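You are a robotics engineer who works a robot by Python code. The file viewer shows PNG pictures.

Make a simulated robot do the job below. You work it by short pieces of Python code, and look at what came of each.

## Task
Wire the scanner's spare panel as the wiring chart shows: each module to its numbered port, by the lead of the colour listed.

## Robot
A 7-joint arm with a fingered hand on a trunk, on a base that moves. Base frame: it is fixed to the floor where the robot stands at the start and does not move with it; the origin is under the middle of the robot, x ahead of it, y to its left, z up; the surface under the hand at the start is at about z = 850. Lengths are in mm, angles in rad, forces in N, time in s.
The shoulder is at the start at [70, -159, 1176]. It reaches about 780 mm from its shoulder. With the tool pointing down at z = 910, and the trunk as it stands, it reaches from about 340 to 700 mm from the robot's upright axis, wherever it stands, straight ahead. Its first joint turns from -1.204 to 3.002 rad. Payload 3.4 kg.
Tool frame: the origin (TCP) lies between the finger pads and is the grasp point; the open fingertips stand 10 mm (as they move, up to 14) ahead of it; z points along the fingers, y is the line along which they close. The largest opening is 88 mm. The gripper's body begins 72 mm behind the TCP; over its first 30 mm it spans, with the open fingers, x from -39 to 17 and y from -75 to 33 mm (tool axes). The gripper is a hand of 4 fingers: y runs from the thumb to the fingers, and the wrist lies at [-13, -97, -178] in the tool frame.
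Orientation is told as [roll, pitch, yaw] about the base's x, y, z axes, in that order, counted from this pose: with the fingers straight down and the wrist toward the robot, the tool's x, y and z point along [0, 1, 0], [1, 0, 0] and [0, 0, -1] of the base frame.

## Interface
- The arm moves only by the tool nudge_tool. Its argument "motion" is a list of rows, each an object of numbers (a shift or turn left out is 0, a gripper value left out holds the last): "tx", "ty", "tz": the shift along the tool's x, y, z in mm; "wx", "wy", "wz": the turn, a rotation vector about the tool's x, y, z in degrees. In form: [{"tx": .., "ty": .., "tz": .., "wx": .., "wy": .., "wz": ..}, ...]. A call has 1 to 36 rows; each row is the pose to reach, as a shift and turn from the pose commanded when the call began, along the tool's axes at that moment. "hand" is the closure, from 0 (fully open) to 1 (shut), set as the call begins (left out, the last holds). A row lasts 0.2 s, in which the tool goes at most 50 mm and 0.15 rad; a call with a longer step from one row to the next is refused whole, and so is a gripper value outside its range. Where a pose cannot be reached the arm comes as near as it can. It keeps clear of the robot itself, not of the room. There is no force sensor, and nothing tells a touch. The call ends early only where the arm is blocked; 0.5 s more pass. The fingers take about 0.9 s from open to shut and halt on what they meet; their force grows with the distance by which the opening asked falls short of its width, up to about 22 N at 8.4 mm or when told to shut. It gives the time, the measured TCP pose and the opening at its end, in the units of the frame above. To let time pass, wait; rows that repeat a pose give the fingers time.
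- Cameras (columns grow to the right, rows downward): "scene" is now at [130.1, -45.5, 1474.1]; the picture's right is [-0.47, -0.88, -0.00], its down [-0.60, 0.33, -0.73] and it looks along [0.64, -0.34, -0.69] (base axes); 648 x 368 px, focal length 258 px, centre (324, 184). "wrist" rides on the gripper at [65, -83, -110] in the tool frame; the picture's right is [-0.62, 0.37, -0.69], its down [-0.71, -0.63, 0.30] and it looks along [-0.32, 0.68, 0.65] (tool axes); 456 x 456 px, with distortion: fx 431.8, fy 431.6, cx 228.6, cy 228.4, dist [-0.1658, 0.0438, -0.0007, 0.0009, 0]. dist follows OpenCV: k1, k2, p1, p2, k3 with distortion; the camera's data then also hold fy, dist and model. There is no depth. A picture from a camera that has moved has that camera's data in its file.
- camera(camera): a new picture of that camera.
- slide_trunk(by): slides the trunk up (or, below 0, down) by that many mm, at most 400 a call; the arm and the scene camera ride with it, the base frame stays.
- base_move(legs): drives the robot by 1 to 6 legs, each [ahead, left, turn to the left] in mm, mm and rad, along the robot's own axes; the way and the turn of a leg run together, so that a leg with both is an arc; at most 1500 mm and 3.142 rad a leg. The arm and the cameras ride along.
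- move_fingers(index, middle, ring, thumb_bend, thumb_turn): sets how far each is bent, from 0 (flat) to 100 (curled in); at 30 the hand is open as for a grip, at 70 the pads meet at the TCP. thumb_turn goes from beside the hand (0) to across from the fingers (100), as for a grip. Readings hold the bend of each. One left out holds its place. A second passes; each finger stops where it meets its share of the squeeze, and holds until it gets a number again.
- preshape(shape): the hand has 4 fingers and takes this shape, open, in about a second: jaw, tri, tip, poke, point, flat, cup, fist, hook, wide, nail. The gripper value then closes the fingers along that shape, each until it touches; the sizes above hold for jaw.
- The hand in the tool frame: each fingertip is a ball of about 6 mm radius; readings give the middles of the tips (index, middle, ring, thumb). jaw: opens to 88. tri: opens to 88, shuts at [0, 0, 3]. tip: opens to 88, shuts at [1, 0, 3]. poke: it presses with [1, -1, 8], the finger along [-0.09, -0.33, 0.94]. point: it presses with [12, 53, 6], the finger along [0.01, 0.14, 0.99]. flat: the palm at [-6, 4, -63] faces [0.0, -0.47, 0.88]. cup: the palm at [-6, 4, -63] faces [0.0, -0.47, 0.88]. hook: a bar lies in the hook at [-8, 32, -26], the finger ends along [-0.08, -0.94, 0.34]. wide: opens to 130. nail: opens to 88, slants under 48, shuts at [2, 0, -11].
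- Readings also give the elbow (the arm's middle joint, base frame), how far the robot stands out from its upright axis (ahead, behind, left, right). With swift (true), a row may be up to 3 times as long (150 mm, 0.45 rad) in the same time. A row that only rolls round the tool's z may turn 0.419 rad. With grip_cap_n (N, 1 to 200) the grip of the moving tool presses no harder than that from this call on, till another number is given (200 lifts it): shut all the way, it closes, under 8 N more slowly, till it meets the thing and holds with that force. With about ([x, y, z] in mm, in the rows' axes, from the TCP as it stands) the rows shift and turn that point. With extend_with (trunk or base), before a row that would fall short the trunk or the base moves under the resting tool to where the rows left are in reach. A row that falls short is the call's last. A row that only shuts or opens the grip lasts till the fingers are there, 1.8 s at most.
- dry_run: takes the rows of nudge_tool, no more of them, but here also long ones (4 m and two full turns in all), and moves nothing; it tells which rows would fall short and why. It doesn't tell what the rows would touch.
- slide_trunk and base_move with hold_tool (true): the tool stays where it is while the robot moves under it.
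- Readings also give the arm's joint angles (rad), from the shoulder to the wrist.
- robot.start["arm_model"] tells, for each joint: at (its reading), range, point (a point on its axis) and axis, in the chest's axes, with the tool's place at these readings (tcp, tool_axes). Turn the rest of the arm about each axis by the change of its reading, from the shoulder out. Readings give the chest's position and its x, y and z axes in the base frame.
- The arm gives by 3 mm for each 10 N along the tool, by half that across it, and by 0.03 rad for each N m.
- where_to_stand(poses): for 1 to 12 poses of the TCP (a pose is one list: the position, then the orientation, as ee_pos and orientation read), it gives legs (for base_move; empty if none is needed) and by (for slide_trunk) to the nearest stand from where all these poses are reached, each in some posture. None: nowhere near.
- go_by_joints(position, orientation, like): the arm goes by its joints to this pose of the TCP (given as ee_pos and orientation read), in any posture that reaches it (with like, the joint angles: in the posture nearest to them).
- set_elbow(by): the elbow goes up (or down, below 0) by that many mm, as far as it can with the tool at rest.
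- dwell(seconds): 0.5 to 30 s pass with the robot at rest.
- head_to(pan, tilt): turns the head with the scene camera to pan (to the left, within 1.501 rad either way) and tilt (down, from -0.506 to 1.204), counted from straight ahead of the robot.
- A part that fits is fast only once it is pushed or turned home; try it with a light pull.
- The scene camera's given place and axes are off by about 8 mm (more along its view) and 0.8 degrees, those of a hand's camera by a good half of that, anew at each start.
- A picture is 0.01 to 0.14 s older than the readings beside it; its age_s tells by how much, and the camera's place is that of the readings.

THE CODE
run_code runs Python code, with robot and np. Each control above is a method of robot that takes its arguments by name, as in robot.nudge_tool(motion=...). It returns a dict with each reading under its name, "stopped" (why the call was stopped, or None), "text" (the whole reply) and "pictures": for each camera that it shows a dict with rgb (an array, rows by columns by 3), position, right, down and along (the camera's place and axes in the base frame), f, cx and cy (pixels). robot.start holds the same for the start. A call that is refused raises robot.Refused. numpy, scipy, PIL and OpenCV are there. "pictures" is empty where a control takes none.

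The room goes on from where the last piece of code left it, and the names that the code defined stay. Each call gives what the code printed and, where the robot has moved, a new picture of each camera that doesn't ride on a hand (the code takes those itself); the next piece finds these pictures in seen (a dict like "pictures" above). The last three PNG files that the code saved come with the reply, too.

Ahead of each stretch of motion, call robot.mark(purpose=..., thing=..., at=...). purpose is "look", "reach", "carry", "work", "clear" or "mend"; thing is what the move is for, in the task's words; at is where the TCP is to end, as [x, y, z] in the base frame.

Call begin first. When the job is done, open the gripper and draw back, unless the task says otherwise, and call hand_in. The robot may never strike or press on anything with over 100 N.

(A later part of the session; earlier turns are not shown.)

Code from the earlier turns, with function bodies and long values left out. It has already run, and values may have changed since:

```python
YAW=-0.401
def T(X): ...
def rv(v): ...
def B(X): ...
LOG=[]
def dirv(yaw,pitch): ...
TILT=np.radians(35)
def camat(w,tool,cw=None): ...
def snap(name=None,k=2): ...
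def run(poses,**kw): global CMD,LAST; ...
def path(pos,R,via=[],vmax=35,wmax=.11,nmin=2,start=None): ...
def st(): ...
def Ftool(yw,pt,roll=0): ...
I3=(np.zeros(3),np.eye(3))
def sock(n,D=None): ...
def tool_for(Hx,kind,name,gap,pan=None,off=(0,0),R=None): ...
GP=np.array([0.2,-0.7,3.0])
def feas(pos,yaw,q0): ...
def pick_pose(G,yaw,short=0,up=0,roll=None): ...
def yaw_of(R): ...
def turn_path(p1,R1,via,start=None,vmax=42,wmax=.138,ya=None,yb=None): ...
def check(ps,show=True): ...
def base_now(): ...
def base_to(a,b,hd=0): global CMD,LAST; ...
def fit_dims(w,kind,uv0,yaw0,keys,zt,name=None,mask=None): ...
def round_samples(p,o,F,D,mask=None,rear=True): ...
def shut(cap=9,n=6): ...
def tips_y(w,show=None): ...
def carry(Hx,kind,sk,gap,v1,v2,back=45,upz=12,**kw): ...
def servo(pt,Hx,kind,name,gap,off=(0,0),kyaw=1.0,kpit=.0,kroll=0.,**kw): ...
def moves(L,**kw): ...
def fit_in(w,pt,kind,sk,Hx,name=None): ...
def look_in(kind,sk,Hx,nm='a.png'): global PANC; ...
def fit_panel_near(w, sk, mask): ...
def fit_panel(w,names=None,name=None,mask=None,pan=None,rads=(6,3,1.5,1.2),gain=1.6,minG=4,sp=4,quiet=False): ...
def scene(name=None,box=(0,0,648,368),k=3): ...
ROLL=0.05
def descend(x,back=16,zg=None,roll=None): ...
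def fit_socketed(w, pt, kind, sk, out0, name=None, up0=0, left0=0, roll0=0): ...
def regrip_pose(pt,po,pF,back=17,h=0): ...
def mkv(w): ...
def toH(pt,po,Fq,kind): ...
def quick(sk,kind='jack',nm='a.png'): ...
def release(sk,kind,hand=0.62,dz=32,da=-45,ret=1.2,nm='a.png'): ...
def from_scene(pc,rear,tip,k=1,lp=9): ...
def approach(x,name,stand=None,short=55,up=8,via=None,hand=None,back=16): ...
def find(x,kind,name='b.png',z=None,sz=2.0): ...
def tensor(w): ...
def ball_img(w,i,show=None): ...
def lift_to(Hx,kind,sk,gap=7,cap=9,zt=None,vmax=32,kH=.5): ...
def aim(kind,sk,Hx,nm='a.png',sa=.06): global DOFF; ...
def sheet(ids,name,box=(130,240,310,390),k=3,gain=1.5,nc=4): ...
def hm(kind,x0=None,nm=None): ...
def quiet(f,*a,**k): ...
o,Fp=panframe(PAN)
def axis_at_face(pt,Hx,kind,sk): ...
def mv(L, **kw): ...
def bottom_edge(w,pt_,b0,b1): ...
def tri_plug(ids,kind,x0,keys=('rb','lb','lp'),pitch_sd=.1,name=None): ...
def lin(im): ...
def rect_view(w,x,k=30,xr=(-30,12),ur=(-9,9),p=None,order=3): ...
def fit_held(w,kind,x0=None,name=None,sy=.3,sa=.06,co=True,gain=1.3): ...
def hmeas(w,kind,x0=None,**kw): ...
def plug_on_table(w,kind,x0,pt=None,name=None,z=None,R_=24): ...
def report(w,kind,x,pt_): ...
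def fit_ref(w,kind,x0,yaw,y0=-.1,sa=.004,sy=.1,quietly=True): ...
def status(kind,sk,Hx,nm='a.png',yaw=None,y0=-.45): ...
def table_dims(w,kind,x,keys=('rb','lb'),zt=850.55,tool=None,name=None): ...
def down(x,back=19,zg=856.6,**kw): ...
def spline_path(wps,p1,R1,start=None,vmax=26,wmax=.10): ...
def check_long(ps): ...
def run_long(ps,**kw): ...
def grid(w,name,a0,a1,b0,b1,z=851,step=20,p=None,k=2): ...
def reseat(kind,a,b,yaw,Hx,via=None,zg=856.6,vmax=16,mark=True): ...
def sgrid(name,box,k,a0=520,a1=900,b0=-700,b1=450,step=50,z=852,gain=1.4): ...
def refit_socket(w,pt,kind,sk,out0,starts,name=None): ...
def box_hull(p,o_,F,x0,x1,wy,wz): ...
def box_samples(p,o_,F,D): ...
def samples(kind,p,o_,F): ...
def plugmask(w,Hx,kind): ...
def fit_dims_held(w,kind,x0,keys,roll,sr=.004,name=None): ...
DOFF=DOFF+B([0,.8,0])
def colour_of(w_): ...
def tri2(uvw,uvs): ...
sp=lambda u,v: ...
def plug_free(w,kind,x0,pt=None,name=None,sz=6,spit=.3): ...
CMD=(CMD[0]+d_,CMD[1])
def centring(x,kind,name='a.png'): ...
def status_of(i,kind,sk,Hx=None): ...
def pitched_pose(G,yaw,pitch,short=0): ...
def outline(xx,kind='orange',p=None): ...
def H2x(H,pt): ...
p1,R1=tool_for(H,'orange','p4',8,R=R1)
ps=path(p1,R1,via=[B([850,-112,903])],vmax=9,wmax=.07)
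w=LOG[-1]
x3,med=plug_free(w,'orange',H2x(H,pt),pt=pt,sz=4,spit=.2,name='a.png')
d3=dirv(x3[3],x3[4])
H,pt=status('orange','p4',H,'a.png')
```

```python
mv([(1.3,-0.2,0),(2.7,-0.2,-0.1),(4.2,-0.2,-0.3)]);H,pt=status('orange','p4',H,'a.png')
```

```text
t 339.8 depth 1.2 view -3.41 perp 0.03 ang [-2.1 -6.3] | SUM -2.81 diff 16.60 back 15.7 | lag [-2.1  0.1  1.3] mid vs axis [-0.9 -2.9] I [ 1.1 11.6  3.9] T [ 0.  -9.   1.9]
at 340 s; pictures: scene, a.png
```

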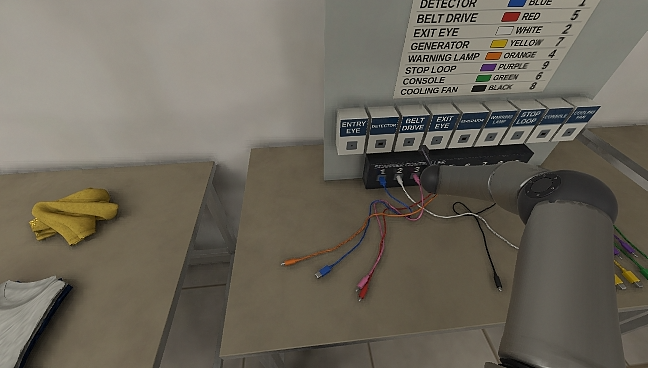

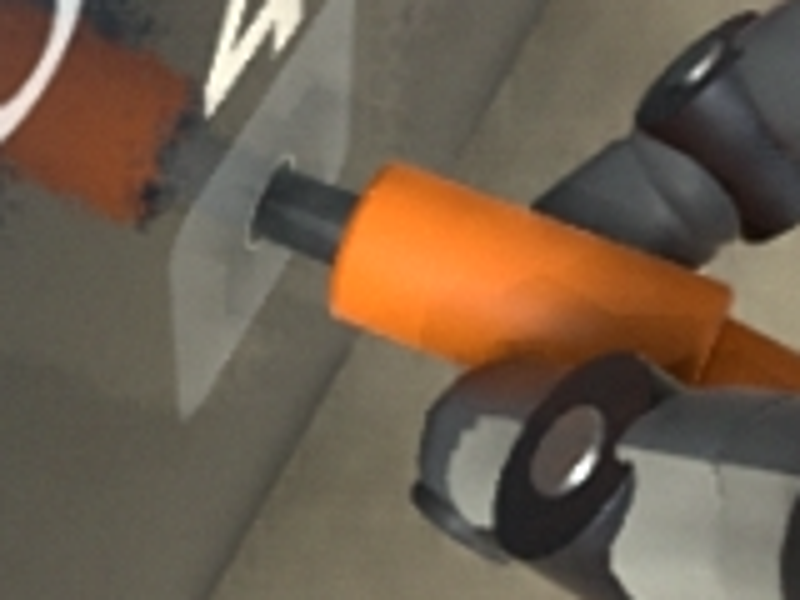

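```python
moves([(0.8,.4,.3),(2,.7,.5),(4,1.2,.6),(6,1.7,.6),(8,2.1,.6),(9.6,2.3,.6),(11,2.3,.6)],hand=1.0);H,pt=status('orange','p4',H,'a.png')
```

```text
t 341.9 depth 3.2 view -3.51 perp -1.25 ang [ 4.4 -7.3] | SUM -5.06 diff 14.24 back 14.0 | lag [-7.8 -2.5 -1.5] mid vs axis [-2.2 -5.4] I [ 0.5 11.   3.5] T [-2.2 -6.5  0.3]
at 342 s; pictures: scene, a.png
```

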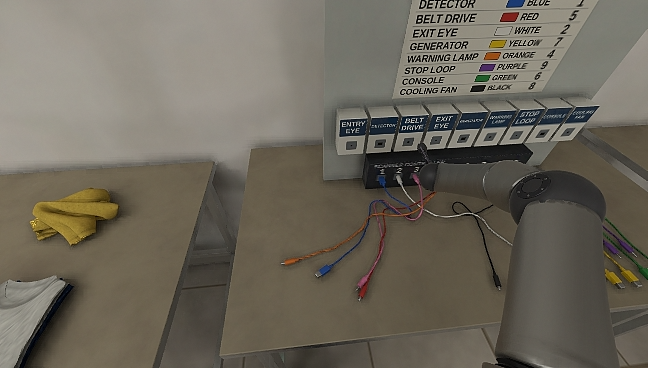

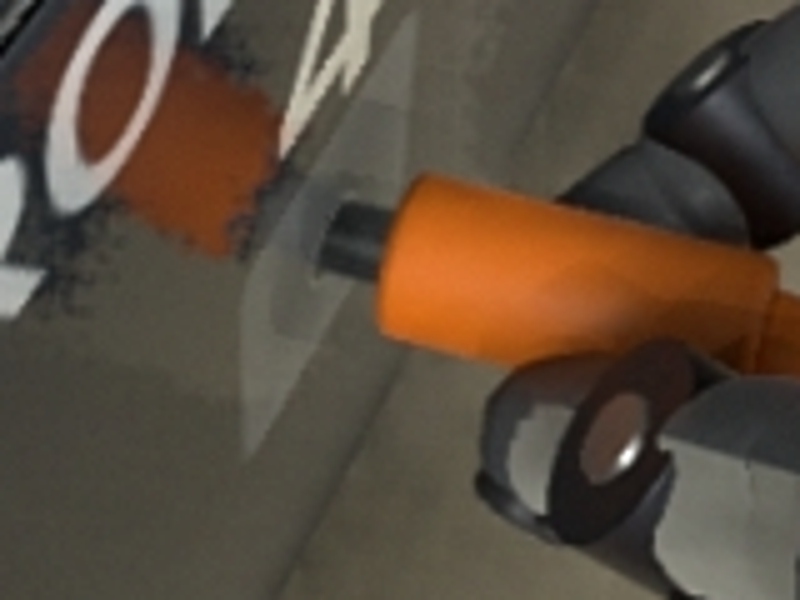

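```python
moves([(-1.5,0,0),(-3.2,-.2,0),(-5,-.5,0)]);H,pt=status('orange','p4',H,'a.png')
w=LOG[-1];xs,(po,pF)=fit_socketed(w,pt,'orange','p4',4.5,'b.png')
```

```text
t 342.8 depth 3.4 view -1.34 perp 0.33 ang [  5.  -11.1] | SUM -11.81 diff 8.93 back 12.6 | lag [-2.7 -0.8 -2.6] mid vs axis [-1.9 -6.4] I [0.8 8.7 3.7] T [-1.8 -2.3  0.6]
socketed out 5.9 axis left,up [  5.4 -10.9] sd [1.1 1.4] off [-0.24  0.08] 36 0.13
at 343 s; pictures: scene, a.png, b.png
```

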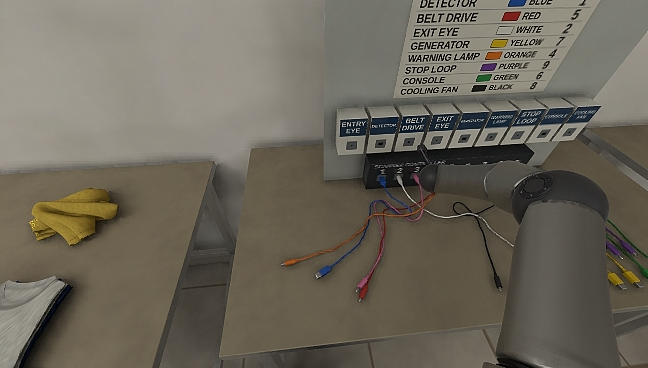

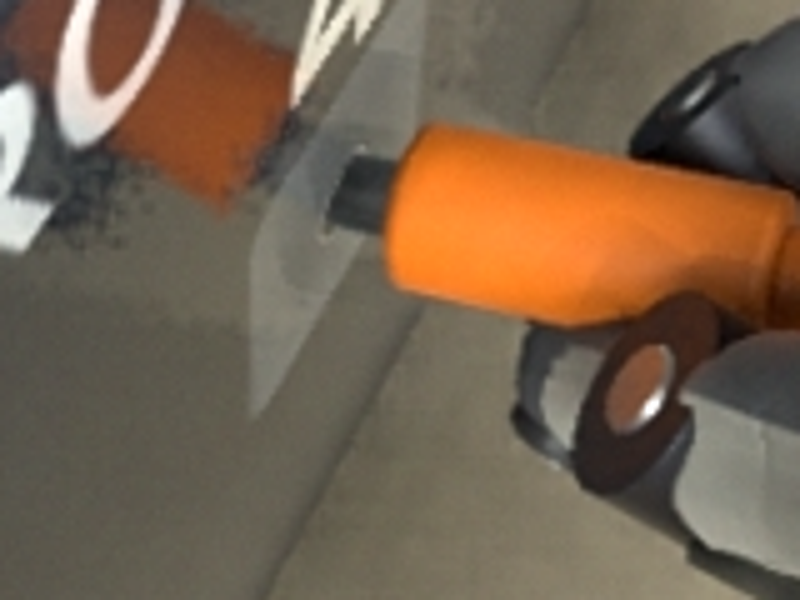

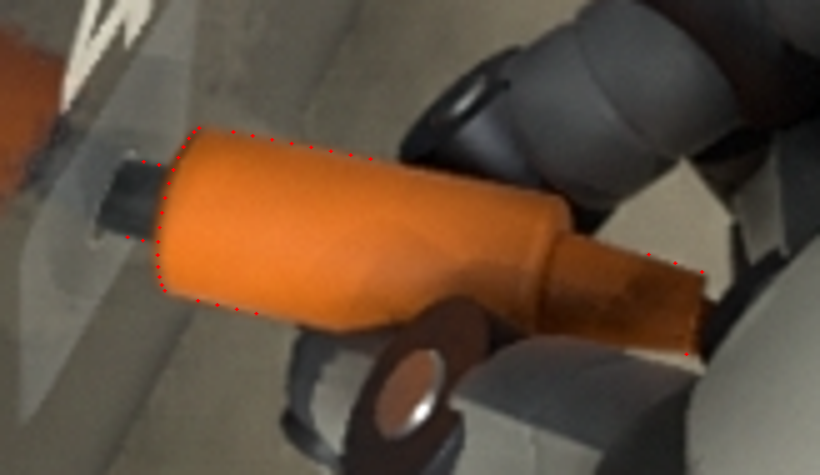

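```python
robot.mark(purpose='mend',thing='orange plug rode up in the pinch: grip it again in port 4',at=CMD[0].tolist())
moves([(-1,0,-.5),(-2.5,0,-.5),(-3.5,0,-.5)],hand=0.89);st()
def sock_look(kind,sk,out0,nm='a.png'):
    w=snap();pt=quiet(fit_panel,w,rads=(5,3,1.5,1.2));xs,(po,pF)=fit_socketed(w,pt,kind,sk,out0,nm)
    a,b=tips_y(w);f=lambda v:(pF.T@(pt[0]+pt[1]@v-po)).round(1)
    print('I',f(a),'T',f(b),'mid in plug',f((a+b)/2),'mid vs axis',(Fp.T@(pt[0]+pt[1]@(a+b)/2-o)-sock(sk)).round(1),'GP vs axis',(Fp.T@(pt[0]+pt[1]@GP-o)-sock(sk)).round(1),'lag',(Fp.T@(pt[0]-CMD[0])).round(1))
    Hn=toH(pt,po,pF,kind);F=Ftool(*Hn[3:]);c=camat(w,I3)['position'];e=F.T@((a+b)/2-Hn[:3]);g=Hn[:3]+F[:,0]*e[0]
    n=np.cross(F[:,0],g-c);n/=np.linalg.norm(n);n*=np.sign(n[1]);print('SUM',round((a-g)@n+(b-g)@n,2))
    return w,pt,xs,po,pF,Hn
w,pt,xs,po,pF,Hn=sock_look('orange','p4',5.8)
```

```text
t 344.1 cmd [ 884.2 -111.7  898.9] ee-cmd [-0.7 -0.1  1.6] [ 0.001  0.004 -0.005] gap 9.6 tips [0.3, 14.0, 4.0] [-0.3, -12.1, 2.7] q [ 1.92  0.65  0.39  1.24  1.04  0.71 -0.22]
socketed out 6.2 axis left,up [ 5.9 -5.7] sd [0.4 0.6] off [-0.23  0.08] 56 0.13
I [-13.5  -8.5  -5.9] T [-12.7  17.3  -3.6] mid in plug [-13.1   4.4  -4.7] mid vs axis [-20.    2.1  -2.7] GP vs axis [-19.8   3.   -3. ] lag [-0.5  0.2  1.4]
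SUM -12.6
at 344 s; pictures: scene, a.png
```

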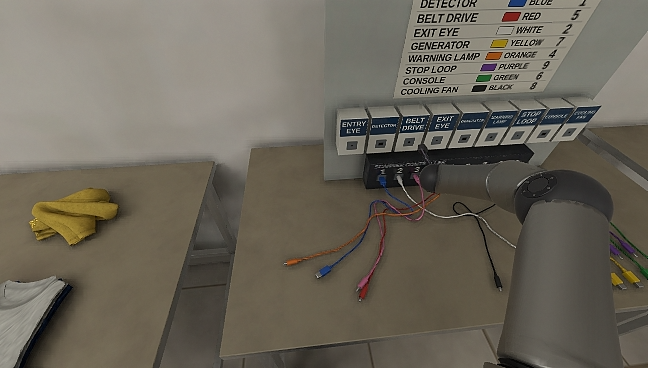

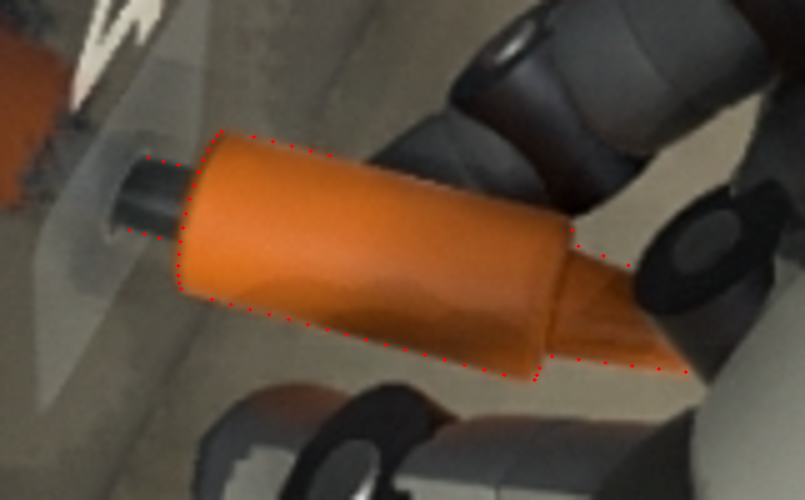

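```python
moves([(-.8,-1.8,1.2),(-2,-3,3),(-3.2,-3.6,4.6),(-4,-3.8,5.2)]);st()
w,pt,xs,po,pF,Hn=sock_look('orange','p4',6.2)
```

```text
t 345.7 cmd [ 880.2 -115.5  904.1] ee-cmd [-0.3 -0.4  1.1] [-0.002  0.002 -0.002] gap 7.9 tips [0.8, 9.8, 3.3] [-0.3, -12.1, 2.7] q [ 1.94  0.67  0.38  1.26  1.03  0.71 -0.22]
socketed out 6.1 axis left,up [ 2.5 -6.1] sd [0.6 0.8] off [-0.21  0.05] 40 0.23
I [-16.5 -11.   -1.8] T [-17.4  12.    0.1] mid in plug [-16.9   0.5  -0.8] mid vs axis [-23.   -0.8   1.7] GP vs axis [-22.9  -1.3   1.4] lag [ 0.5 -0.3  0.5]
SUM -1.7
at 346 s; pictures: scene, a.png
```

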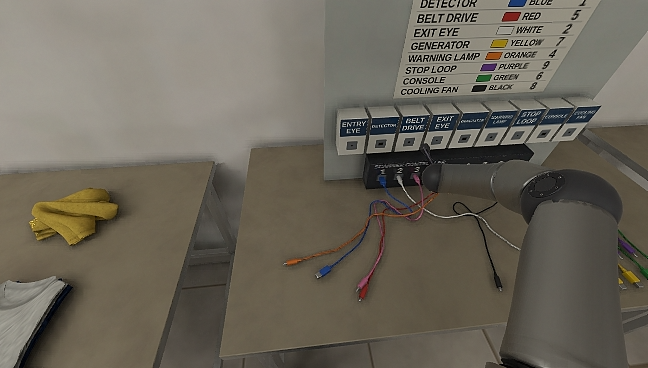

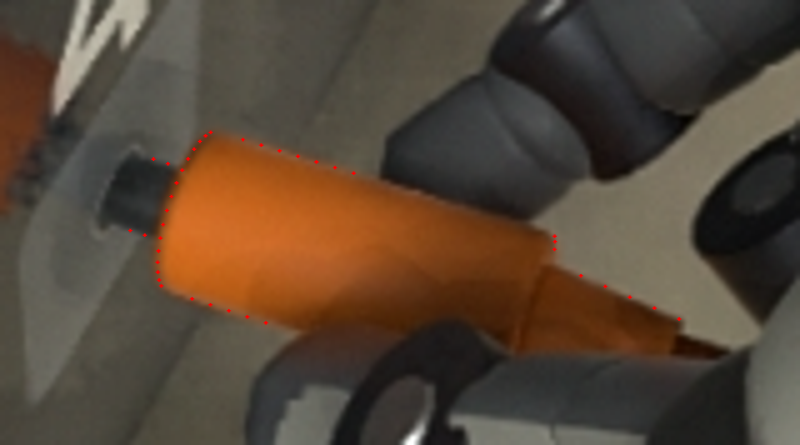

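```python
robot.mark(purpose='work',thing='push orange plug into port 4',at=(CMD[0]+Fp[:,0]*6).tolist())
moves([(0,0,0.2),(0.5,.2,0.1),(1.7,.6,-.2),(3.1,1.0,-.5),(4.5,1.5,-.7)],hand=0.95);H,pt=status('orange','p4',Hn,'a.png')
```

```text
t 347.3 depth 2.8 view -1.41 perp 0.27 ang [ 0.1 -9.4] | SUM -1.38 diff 17.56 back 15.9 | lag [-2.7 -0.9  1.4] mid vs axis [-0.7  1.8] I [ 0.7 10.4  3.6] T [ -0.5 -11.2   1.5]
at 347 s; pictures: scene, a.png
```

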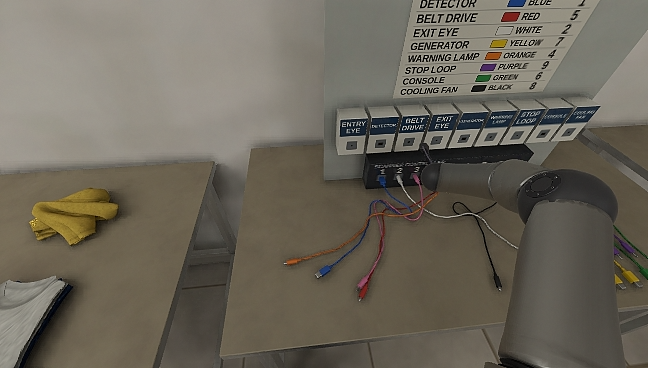

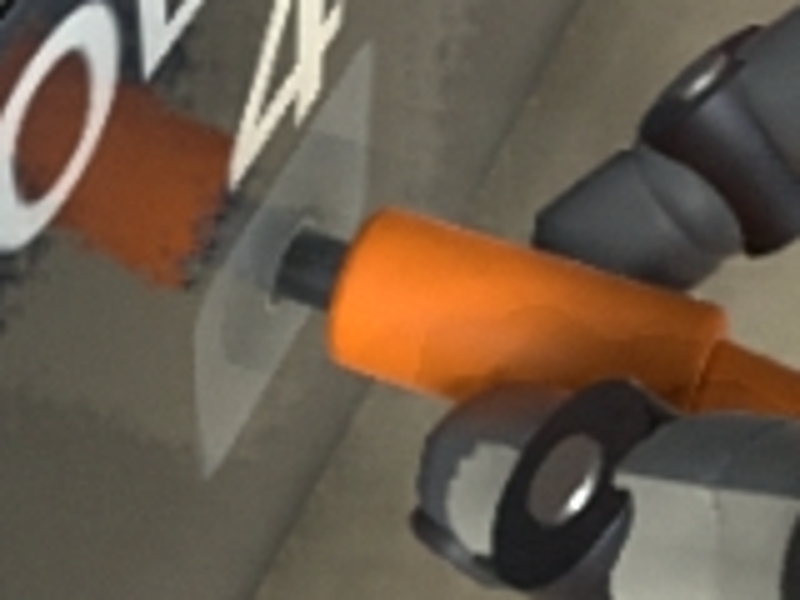

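```python
moves([(0,.1,-.9),(.2,.3,-1.7),(.8,.5,-2.3)]);H,pt=status('orange','p4',H,'a.png')
```

```text
t 348.6 depth 2.9 view -0.80 perp 0.15 ang [-0.5 -7.5] | SUM -1.94 diff 16.77 back 15.4 | lag [-3.1 -0.7  2.9] mid vs axis [0. 1.] I [0.6 9.9 3.5] T [ -0.6 -10.7   1.5]
at 349 s; pictures: scene, a.png
```

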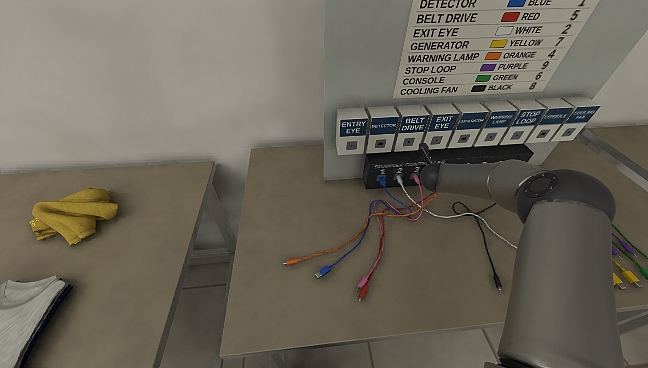

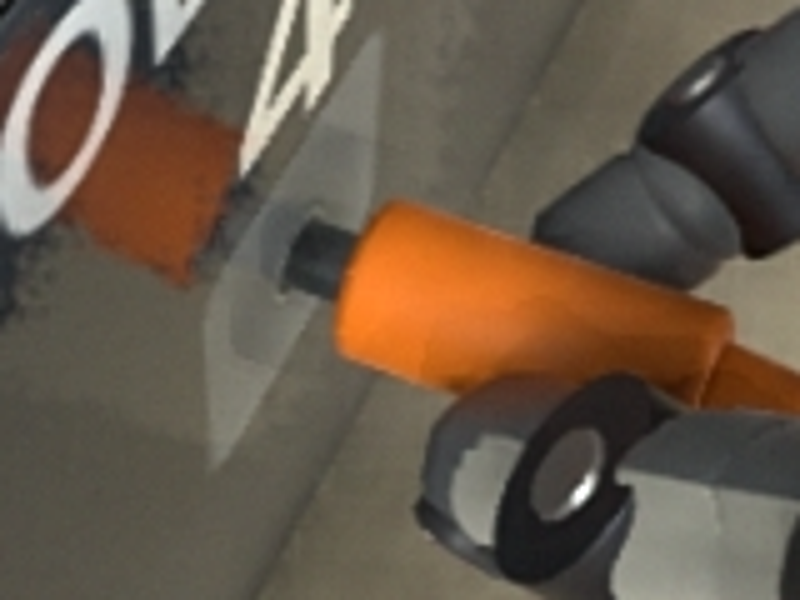

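```python
moves([(-1.7,-.4,1.0),(-3.2,-.8,1.8)])
moves([(-.3,0,.2),(-1.2,-.3,.8),(-2.3,-.5,1.5)],hand=0.87);st()
w,pt,xs,po,pF,Hn=sock_look('orange','p4',6.1)
```

```text
t 351.3 cmd [ 880.  -114.8  904.4] ee-cmd [-1.1 -0.4  1.6] [-0.001  0.002 -0.002] gap 11.4 tips [1.2, 12.0, 3.0] [-0.1, -11.5, 2.7] q [ 1.95  0.67  0.38  1.26  1.03  0.72 -0.22]
socketed out 6.1 axis left,up [ 0.8 -4.1] sd [0.6 0.9] off [-0.2  -0.03] 44 0.25
I [-17.2 -12.6   0.1] T [-18.7  12.4   2.1] mid in plug [-18.   -0.1   1.1] mid vs axis [-23.9  -0.6   2.8] GP vs axis [-24.   -0.6   2.5] lag [-0.4 -0.3  1.3]
SUM 1.25
at 351 s; pictures: scene, a.png
```

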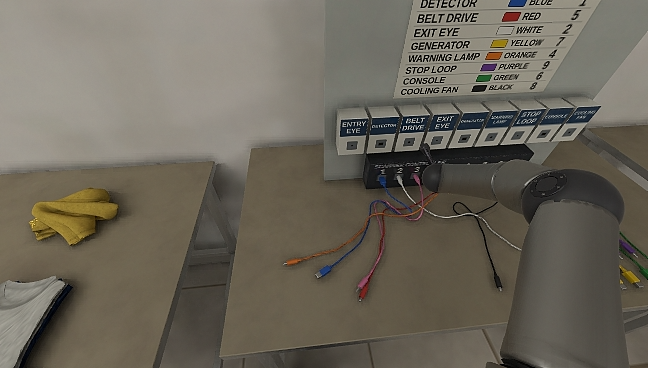

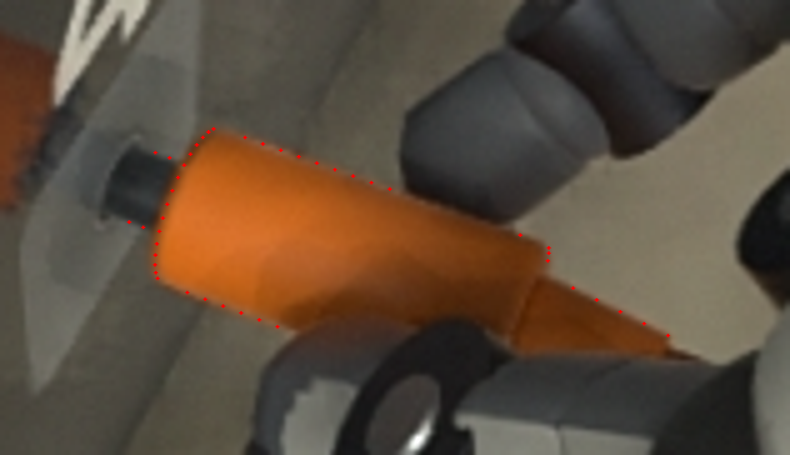

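```python
moves([(0,0,-.4),(0,0,-.6)],hand=1.0)
moves([(0.3,.2,-1.0),(1.3,.5,-1.9),(2.8,.9,-2.4),(4.5,1.4,-2.7)]);H,pt=status('orange','p4',Hn,'a.png')
```

```text
t 353.8 depth 3.0 view -2.59 perp -0.18 ang [-0.7  4.5] | SUM 4.53 diff 14.83 back 16.9 | lag [-3.8 -1.1  1.5] mid vs axis [-1.4 -0.5] I [0.8 9.8 3.7] T [-0.7 -8.4  1.4]
at 354 s; pictures: scene, a.png
```

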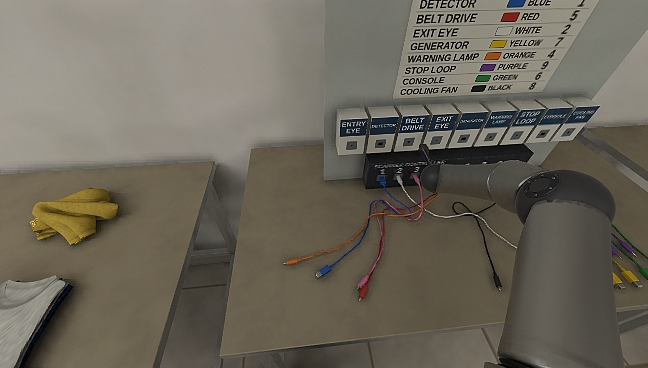

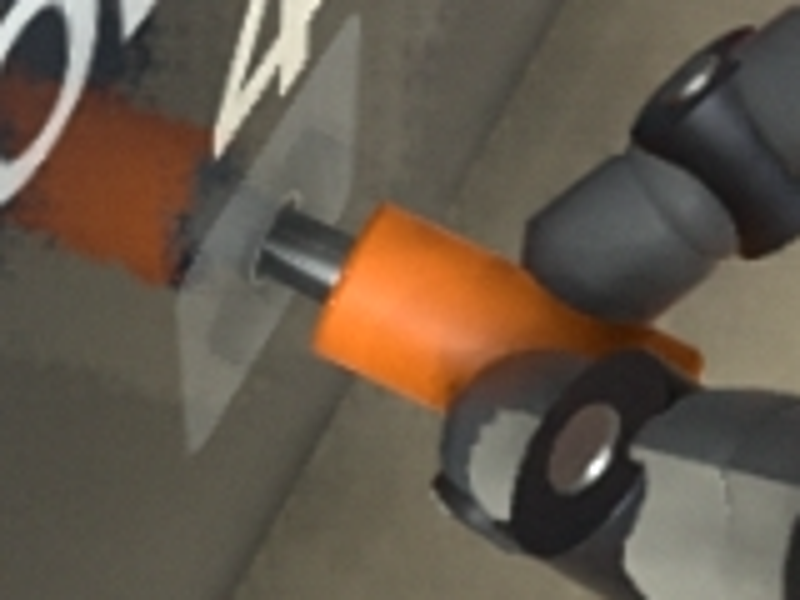

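```python
moves([(-2,-.5,0),(-3.9,-1,-.2)])
moves([(-.2,0,-.4),(-.6,0,-.9),(-1.0,0,-1.2)],hand=0.88);st()
w,pt,xs,po,pF,Hn=sock_look('orange','p4',6.1)
```

```text
t 356.5 cmd [ 879.6 -114.4  899.7] ee-cmd [-0.8 -0.6  1.6] [ 0.001  0.002 -0.003] gap 10.0 tips [1.0, 10.8, 4.2] [-0.7, -11.9, 2.5] q [ 1.94  0.67  0.38  1.26  1.02  0.71 -0.21]
socketed out 7.6 axis left,up [ 1.8 17.7] sd [1.1 1.5] off [ 0.13 -0.15] 37 0.16
I [-15.9 -10.3   4.3] T [-16.6  11.9   6.5] mid in plug [-16.3   0.8   5.4] mid vs axis [-24.4   0.2  -2.2] GP vs axis [-24.3   0.6  -2.5] lag [-0.3  0.5  1. ]
SUM 4.04
at 356 s; pictures: scene, a.png
```

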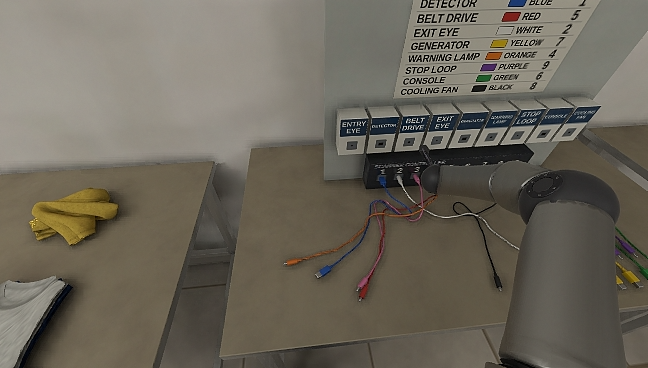

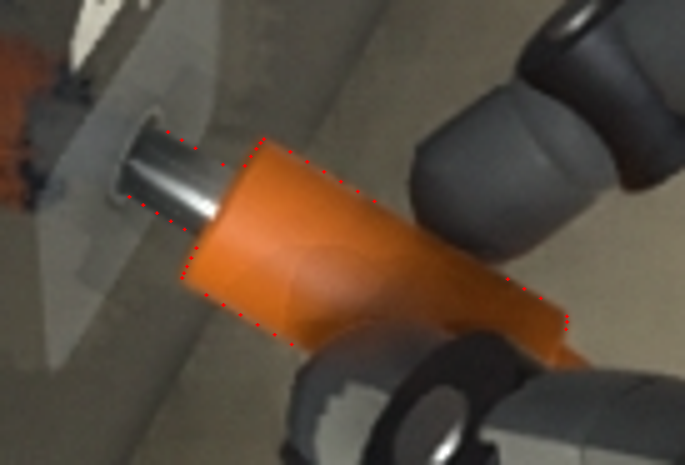

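```python
run([CMD]*2,hand=0.83);st()
w,pt,xs,po,pF,Hn=sock_look('orange','p4',7.5)
```

```text
t 357.2 cmd [ 879.6 -114.4  899.7] ee-cmd [-0.5 -0.4  1.5] [ 0.001  0.002 -0.003] gap 14.5 tips [1.0, 13.5, 3.9] [0.3, -14.6, 2.3] q [ 1.94  0.67  0.38  1.26  1.02  0.71 -0.21]
socketed out 7.7 axis left,up [0.2 7.3] sd [0.6 1. ] off [-0.04 -0.16] 52 0.23
I [-15.7 -13.6  -0.3] T [-17.4  15.3   2.1] mid in plug [-16.6   0.9   0.9] mid vs axis [-24.2   0.7  -2.3] GP vs axis [-24.    0.8  -2.6] lag [-0.   0.7  1. ]
SUM -0.58
at 357 s; pictures: scene, a.png
```

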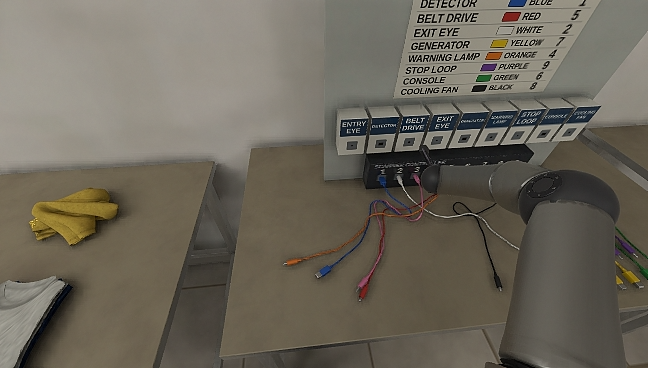

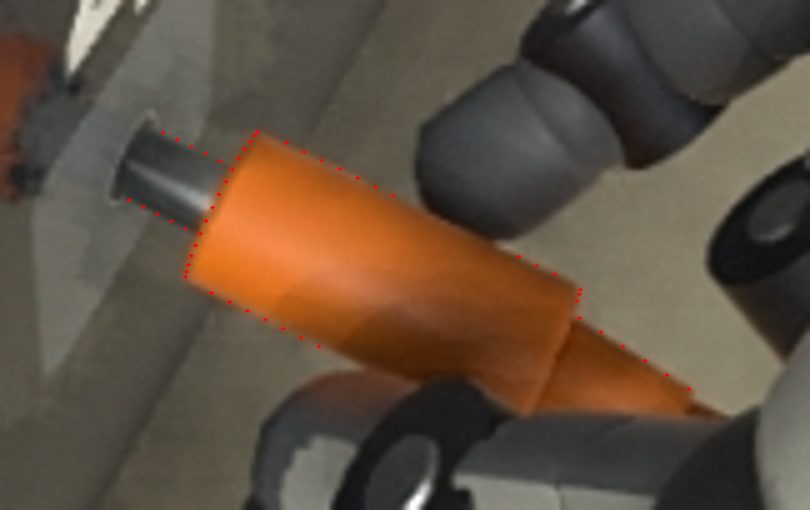

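```python
moves([(-1.8,-.4,-.8),(-3.2,-.7,-1.4)])
run([CMD]*3,hand=0.945);st()
H,pt=status('orange','p4',Hn+np.r_[Ftool(0,TILT)[:,0]*3.2,0,0],'a.png')
```

```text
t 359.8 cmd [ 876.4 -115.1  898.3] ee-cmd [-0.4 -0.1  1.9] [ 0.001  0.002 -0.003] gap 8.3 tips [0.2, 9.2, 2.6] [-0.4, -10.1, 2.5] q [ 1.94  0.68  0.38  1.28  1.01  0.72 -0.19]
t 359.8 depth 0.7 view -2.06 perp 0.02 ang [-2.   5.1] | SUM 2.16 diff 16.67 back 19.5 | lag [-0.5  0.5  2. ] mid vs axis [-0.5 -2.7] I [0.6 9.9 3.5] T [ -0.2 -10.5   1.7]
at 360 s; pictures: scene, a.png
```

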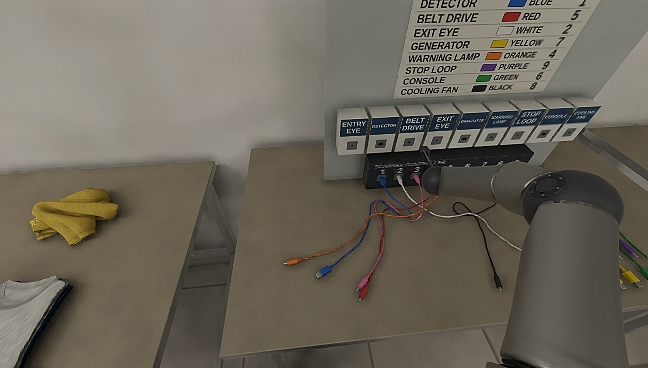

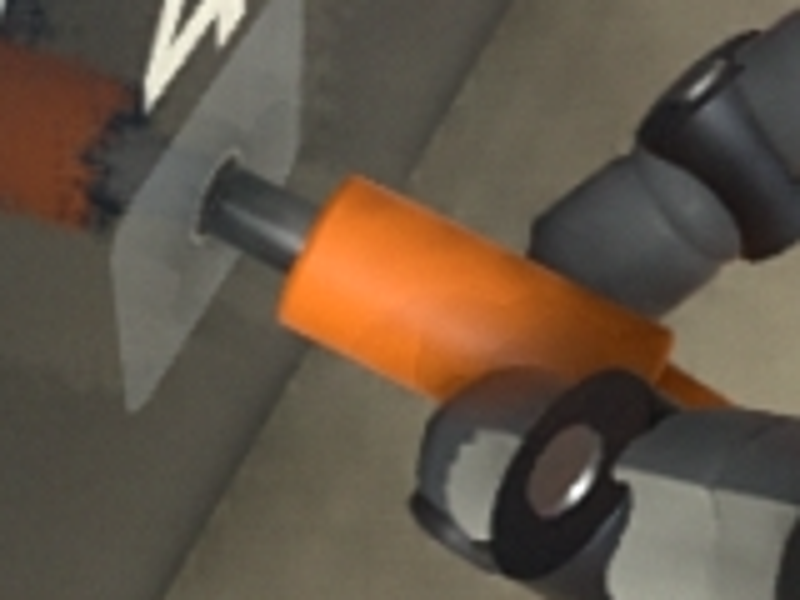

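```python
moves([(0.8,.1,1.0),(1.8,.3,2.1),(3.2,.6,2.7),(4.8,1.0,2.8)]);H,pt=status('orange','p4',H,'a.png')
```

```text
t 361.3 depth 2.5 view -1.47 perp 0.07 ang [0.9 0.9] | SUM 1.79 diff 17.16 back 18.8 | lag [-2.6 -1.   2.2] mid vs axis [-1.1  0.3] I [ 0.6 10.3  3.5] T [ -0.6 -10.6   1.4]
at 361 s; pictures: scene, a.png
```

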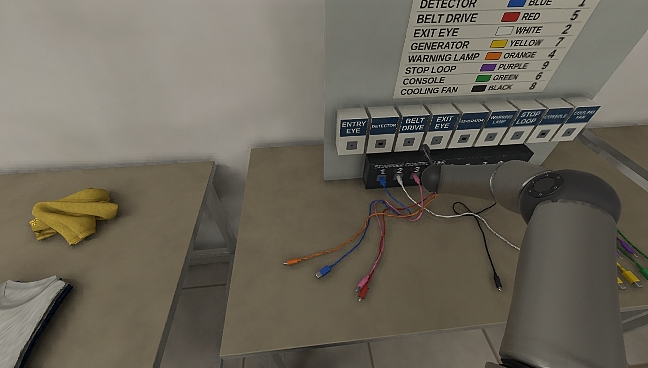

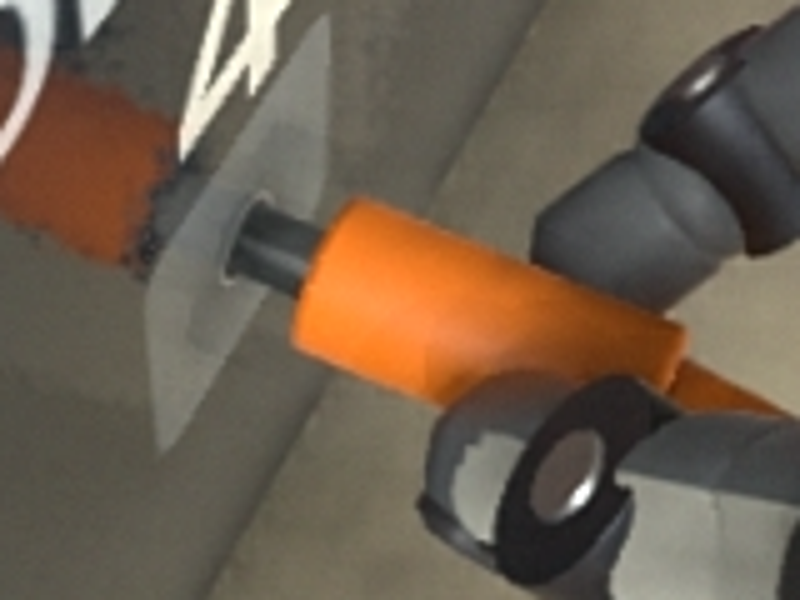

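```python
moves([(1.5,.9,-.1),(3,1.4,-.3),(4.3,1.8,-.5)]);H,pt=status('orange','p4',H,'a.png')
```

```text
t 362.5 depth 3.9 view -1.60 perp -0.02 ang [0.5 1.1] | SUM 1.72 diff 16.53 back 17.8 | lag [-5.  -2.4  2.1] mid vs axis [-1.1 -0.3] I [ 1.3 10.3  4. ] T [-0.6 -9.9  1.4]
at 363 s; pictures: scene, a.png
```

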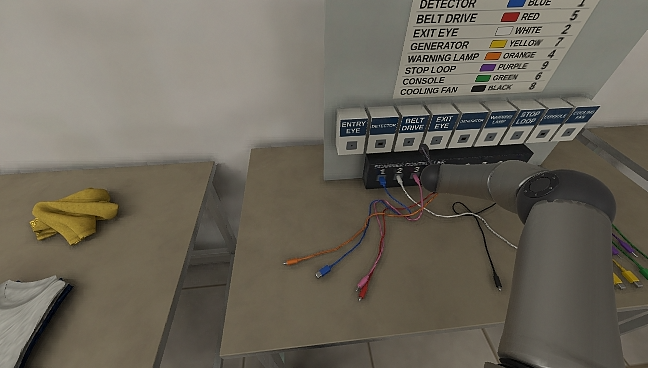

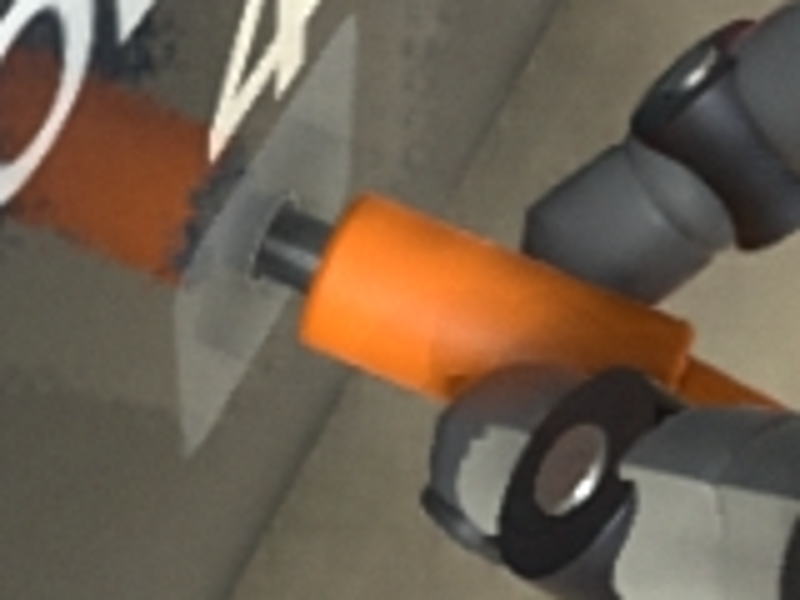

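```python
moves([(1.4,.7,-.1),(2.8,1.3,-.3),(4.2,1.7,-.4)]);H,pt=status('orange','p4',H,'a.png')
```

```text
t 363.9 depth 5.2 view -1.74 perp -0.07 ang [-0.  1.] | SUM 1.75 diff 16.68 back 17.3 | lag [-7.  -3.3  2.5] mid vs axis [-1.  -0.4] I [ 0.9 11.1  3.8] T [-0.7 -9.3  1.4]
at 364 s; pictures: scene, a.png
```

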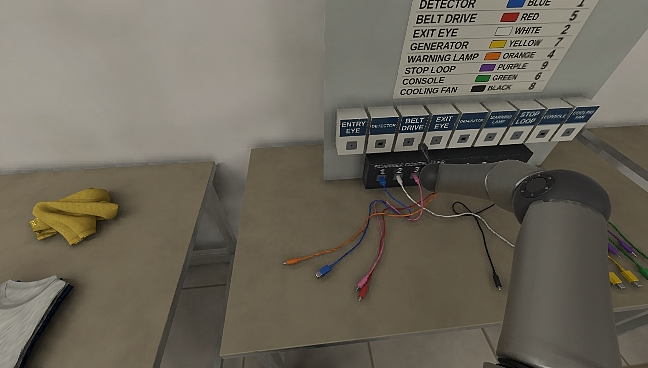

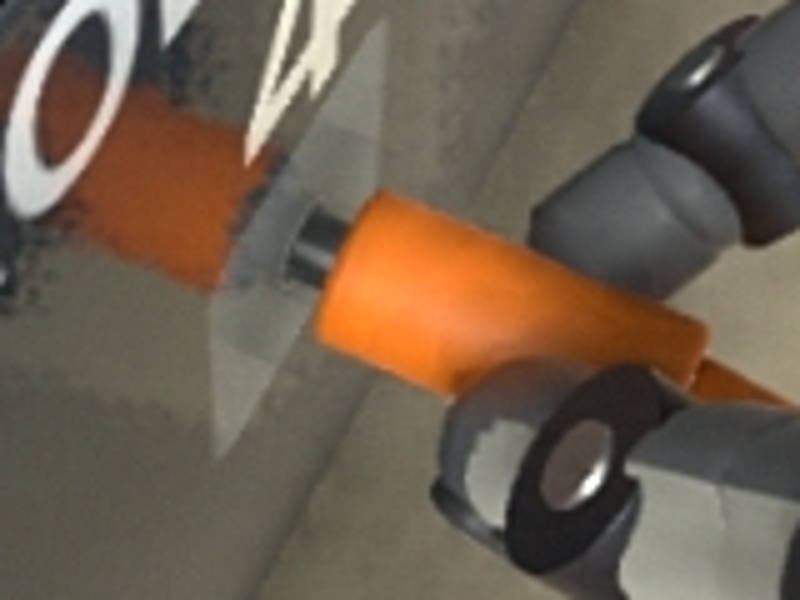

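```python
moves([(1.5,.3,-.1),(3.0,.3,-.1)]);H,pt=status('orange','p4',H,'a.png')
```

```text
t 364.8 depth 8.9 view -2.63 perp -1.28 ang [0.  5.4] | SUM 1.40 diff 16.63 back 16.8 | lag [-6.1 -2.8  0.5] mid vs axis [ 0.2 -2.4] I [ 0.8 10.8  3.7] T [-0.2 -9.7  1.7]
at 365 s; pictures: scene, a.png
```

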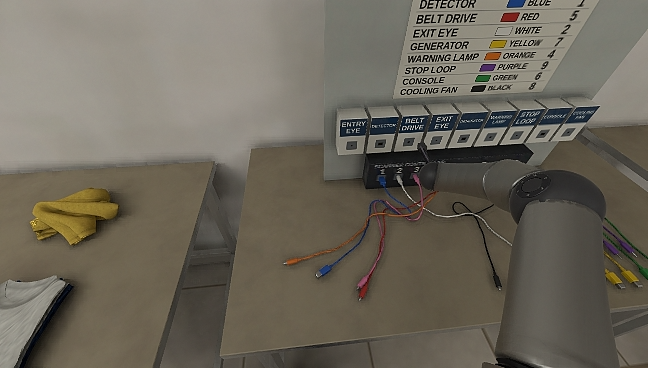

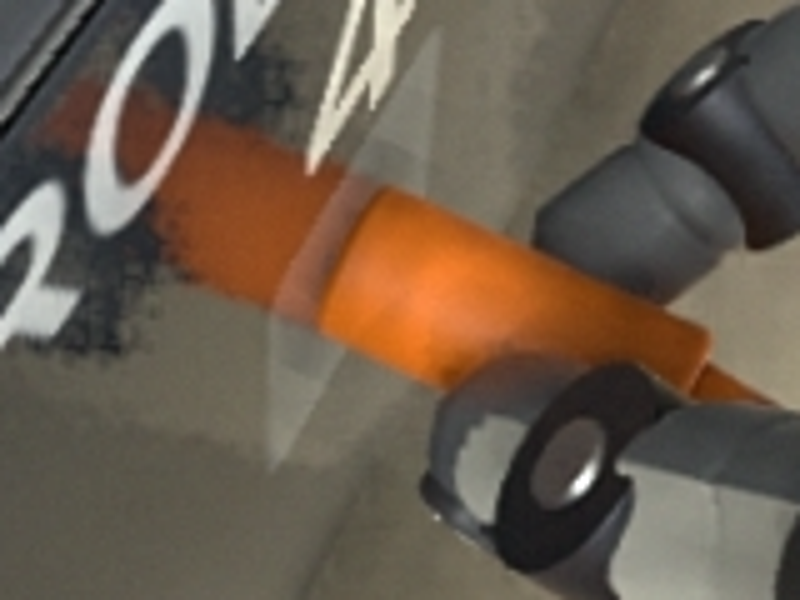

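```python
moves([(-3,-1.3,0),(-6,-2.8,0),(-8,-3.5,0)]);H,pt=status('orange','p4',H,'a.png')
```

```text
t 366.1 depth 9.0 view -2.00 perp -0.21 ang [-1.1  3.7] | SUM 2.04 diff 15.58 back 18.4 | lag [-0.3 -0.2  2. ] mid vs axis [-0.4 -0.9] I [0.6 9.9 3.5] T [ 1.1 -9.3  2.7]
at 366 s; pictures: scene, a.png
```

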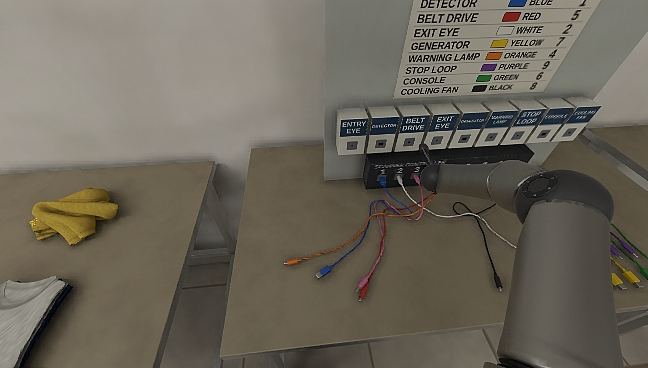

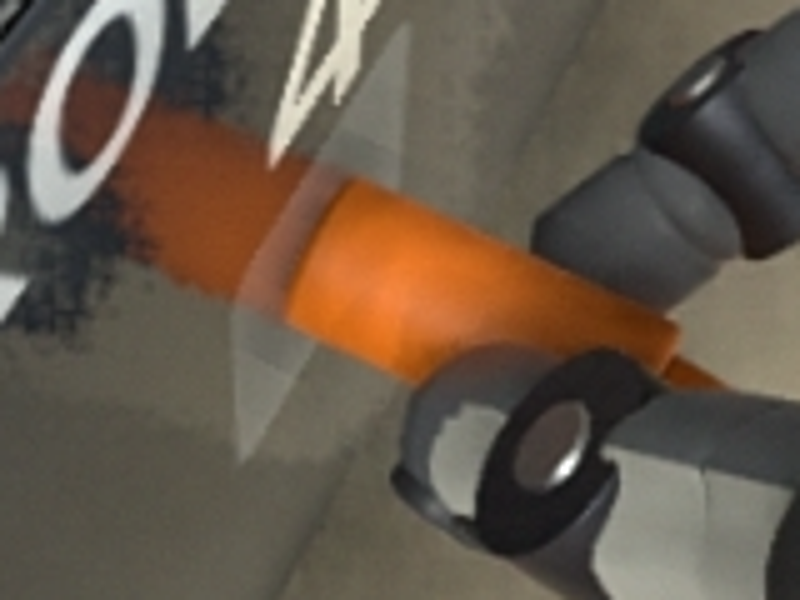

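```python
moves([(-1.3,-.3,0),(-2.5,-.6,0)]);H,pt=status('orange','p4',H,None)
dp=axis_at_face(pt,H,'orange','p4')[0]
if dp>8.4:
    w,pt=release('p4','orange',hand=0.70,ret=2.0,dz=45,da=-60)
    pc=sgrid('s.png',(250,120,648,330),3,a0=500)
```

```text
t 366.7 depth 9.0 view -2.01 perp -0.33 ang [-1.1  5. ] | SUM 1.82 diff 15.74 back 19.0 | lag [1.5 0.6 1.4] mid vs axis [-0.2 -1.4] I [0.6 9.9 3.5] T [ 1.4 -9.5  2.8]
t 368.7 cmd [ 824.2 -114.4  945.1] ee-cmd [-0.9  0.5  1.7] [-0.001  0.    -0.004] gap 26.3 tips [0.0, 19.0, 3.5] [-0.9, -19.5, 1.1] q [ 2.25  0.83  0.26  1.62  0.91  0.84 -0.17]
panel p3 p9 tool corr [-0.45 -0.36 -0.2 ] [-0.002  0.001 -0.001] sd [0.16 0.07 0.26] n,med (230, 0.07)
socketed out 1.8 axis left,up [-5.8 -6.9] sd [0.6 1.3] off [ 0.19 -0.4 ] 62 0.19
at 369 s; pictures: scene, a.png, s.png
```

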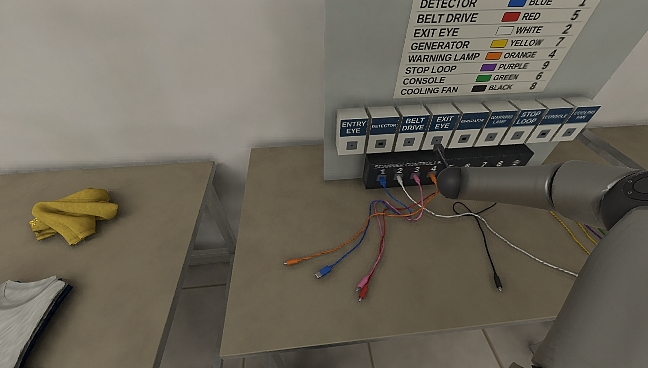

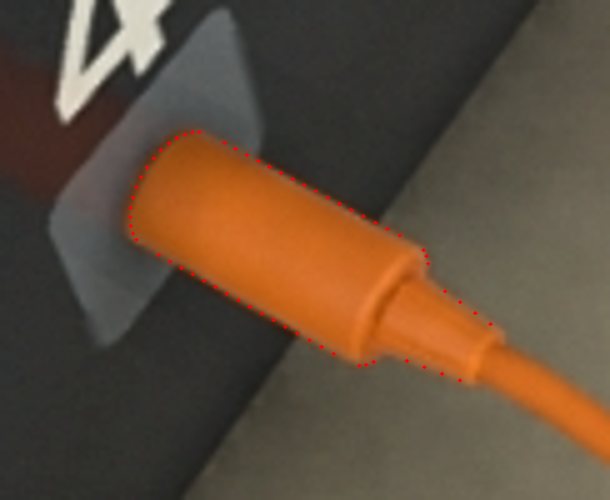

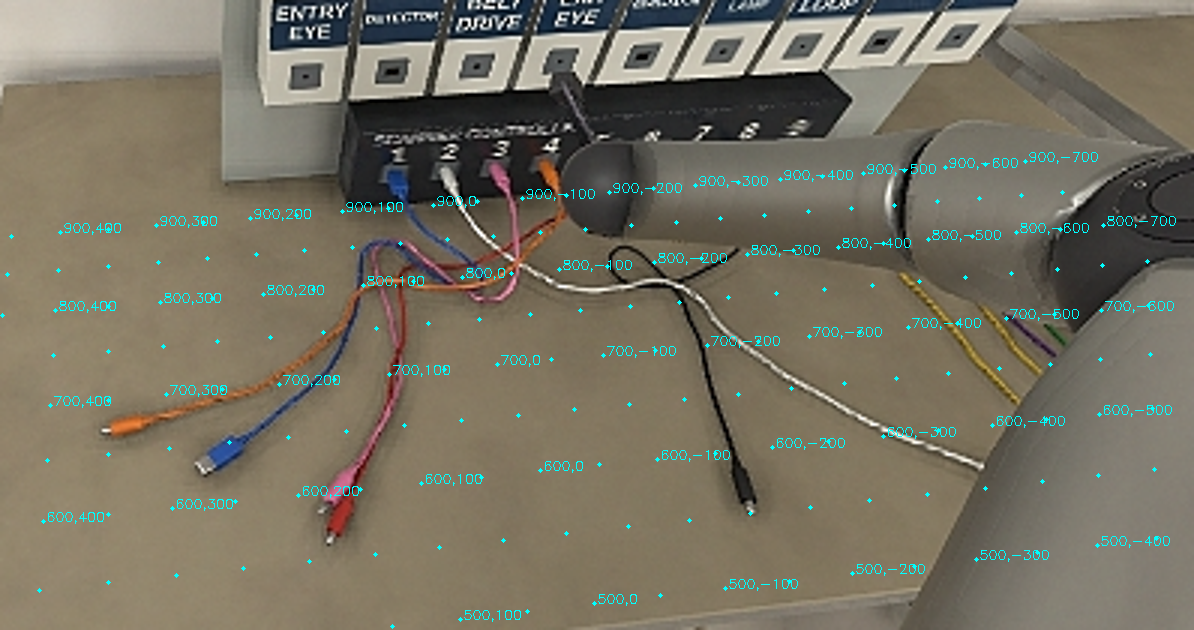

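```python
CMD=(CMD[0]+B([-.5,.2,0]),CMD[1])
x=np.r_[549-13,-441,856.2,np.radians(181),0,0]
ok=approach(x,'yellow lead, left plug',stand=(230,-130),short=55,up=8,hand=0.70,back=17.5)
w=snap('w.png')
```

```text
wrist max a 700.0
25 rows; every row is in reach | model end q [ 2.17  0.79  0.08  1.38 -0.17 -1.46 -1.72] margin 0.1
base at [ 228.9 -127.4] heading -0.0047
t 377.3 cmd [ 583.9 -436.4  911.5] ee-cmd [-1.3  0.5  1.1] [ 0.003  0.001 -0.007] gap 26.3 tips [0.0, 19.0, 3.5] [-0.9, -19.5, 1.1] q [ 2.18  0.79  0.08  1.4  -0.18 -1.46 -1.71]
at 377 s; pictures: scene, w.png
```

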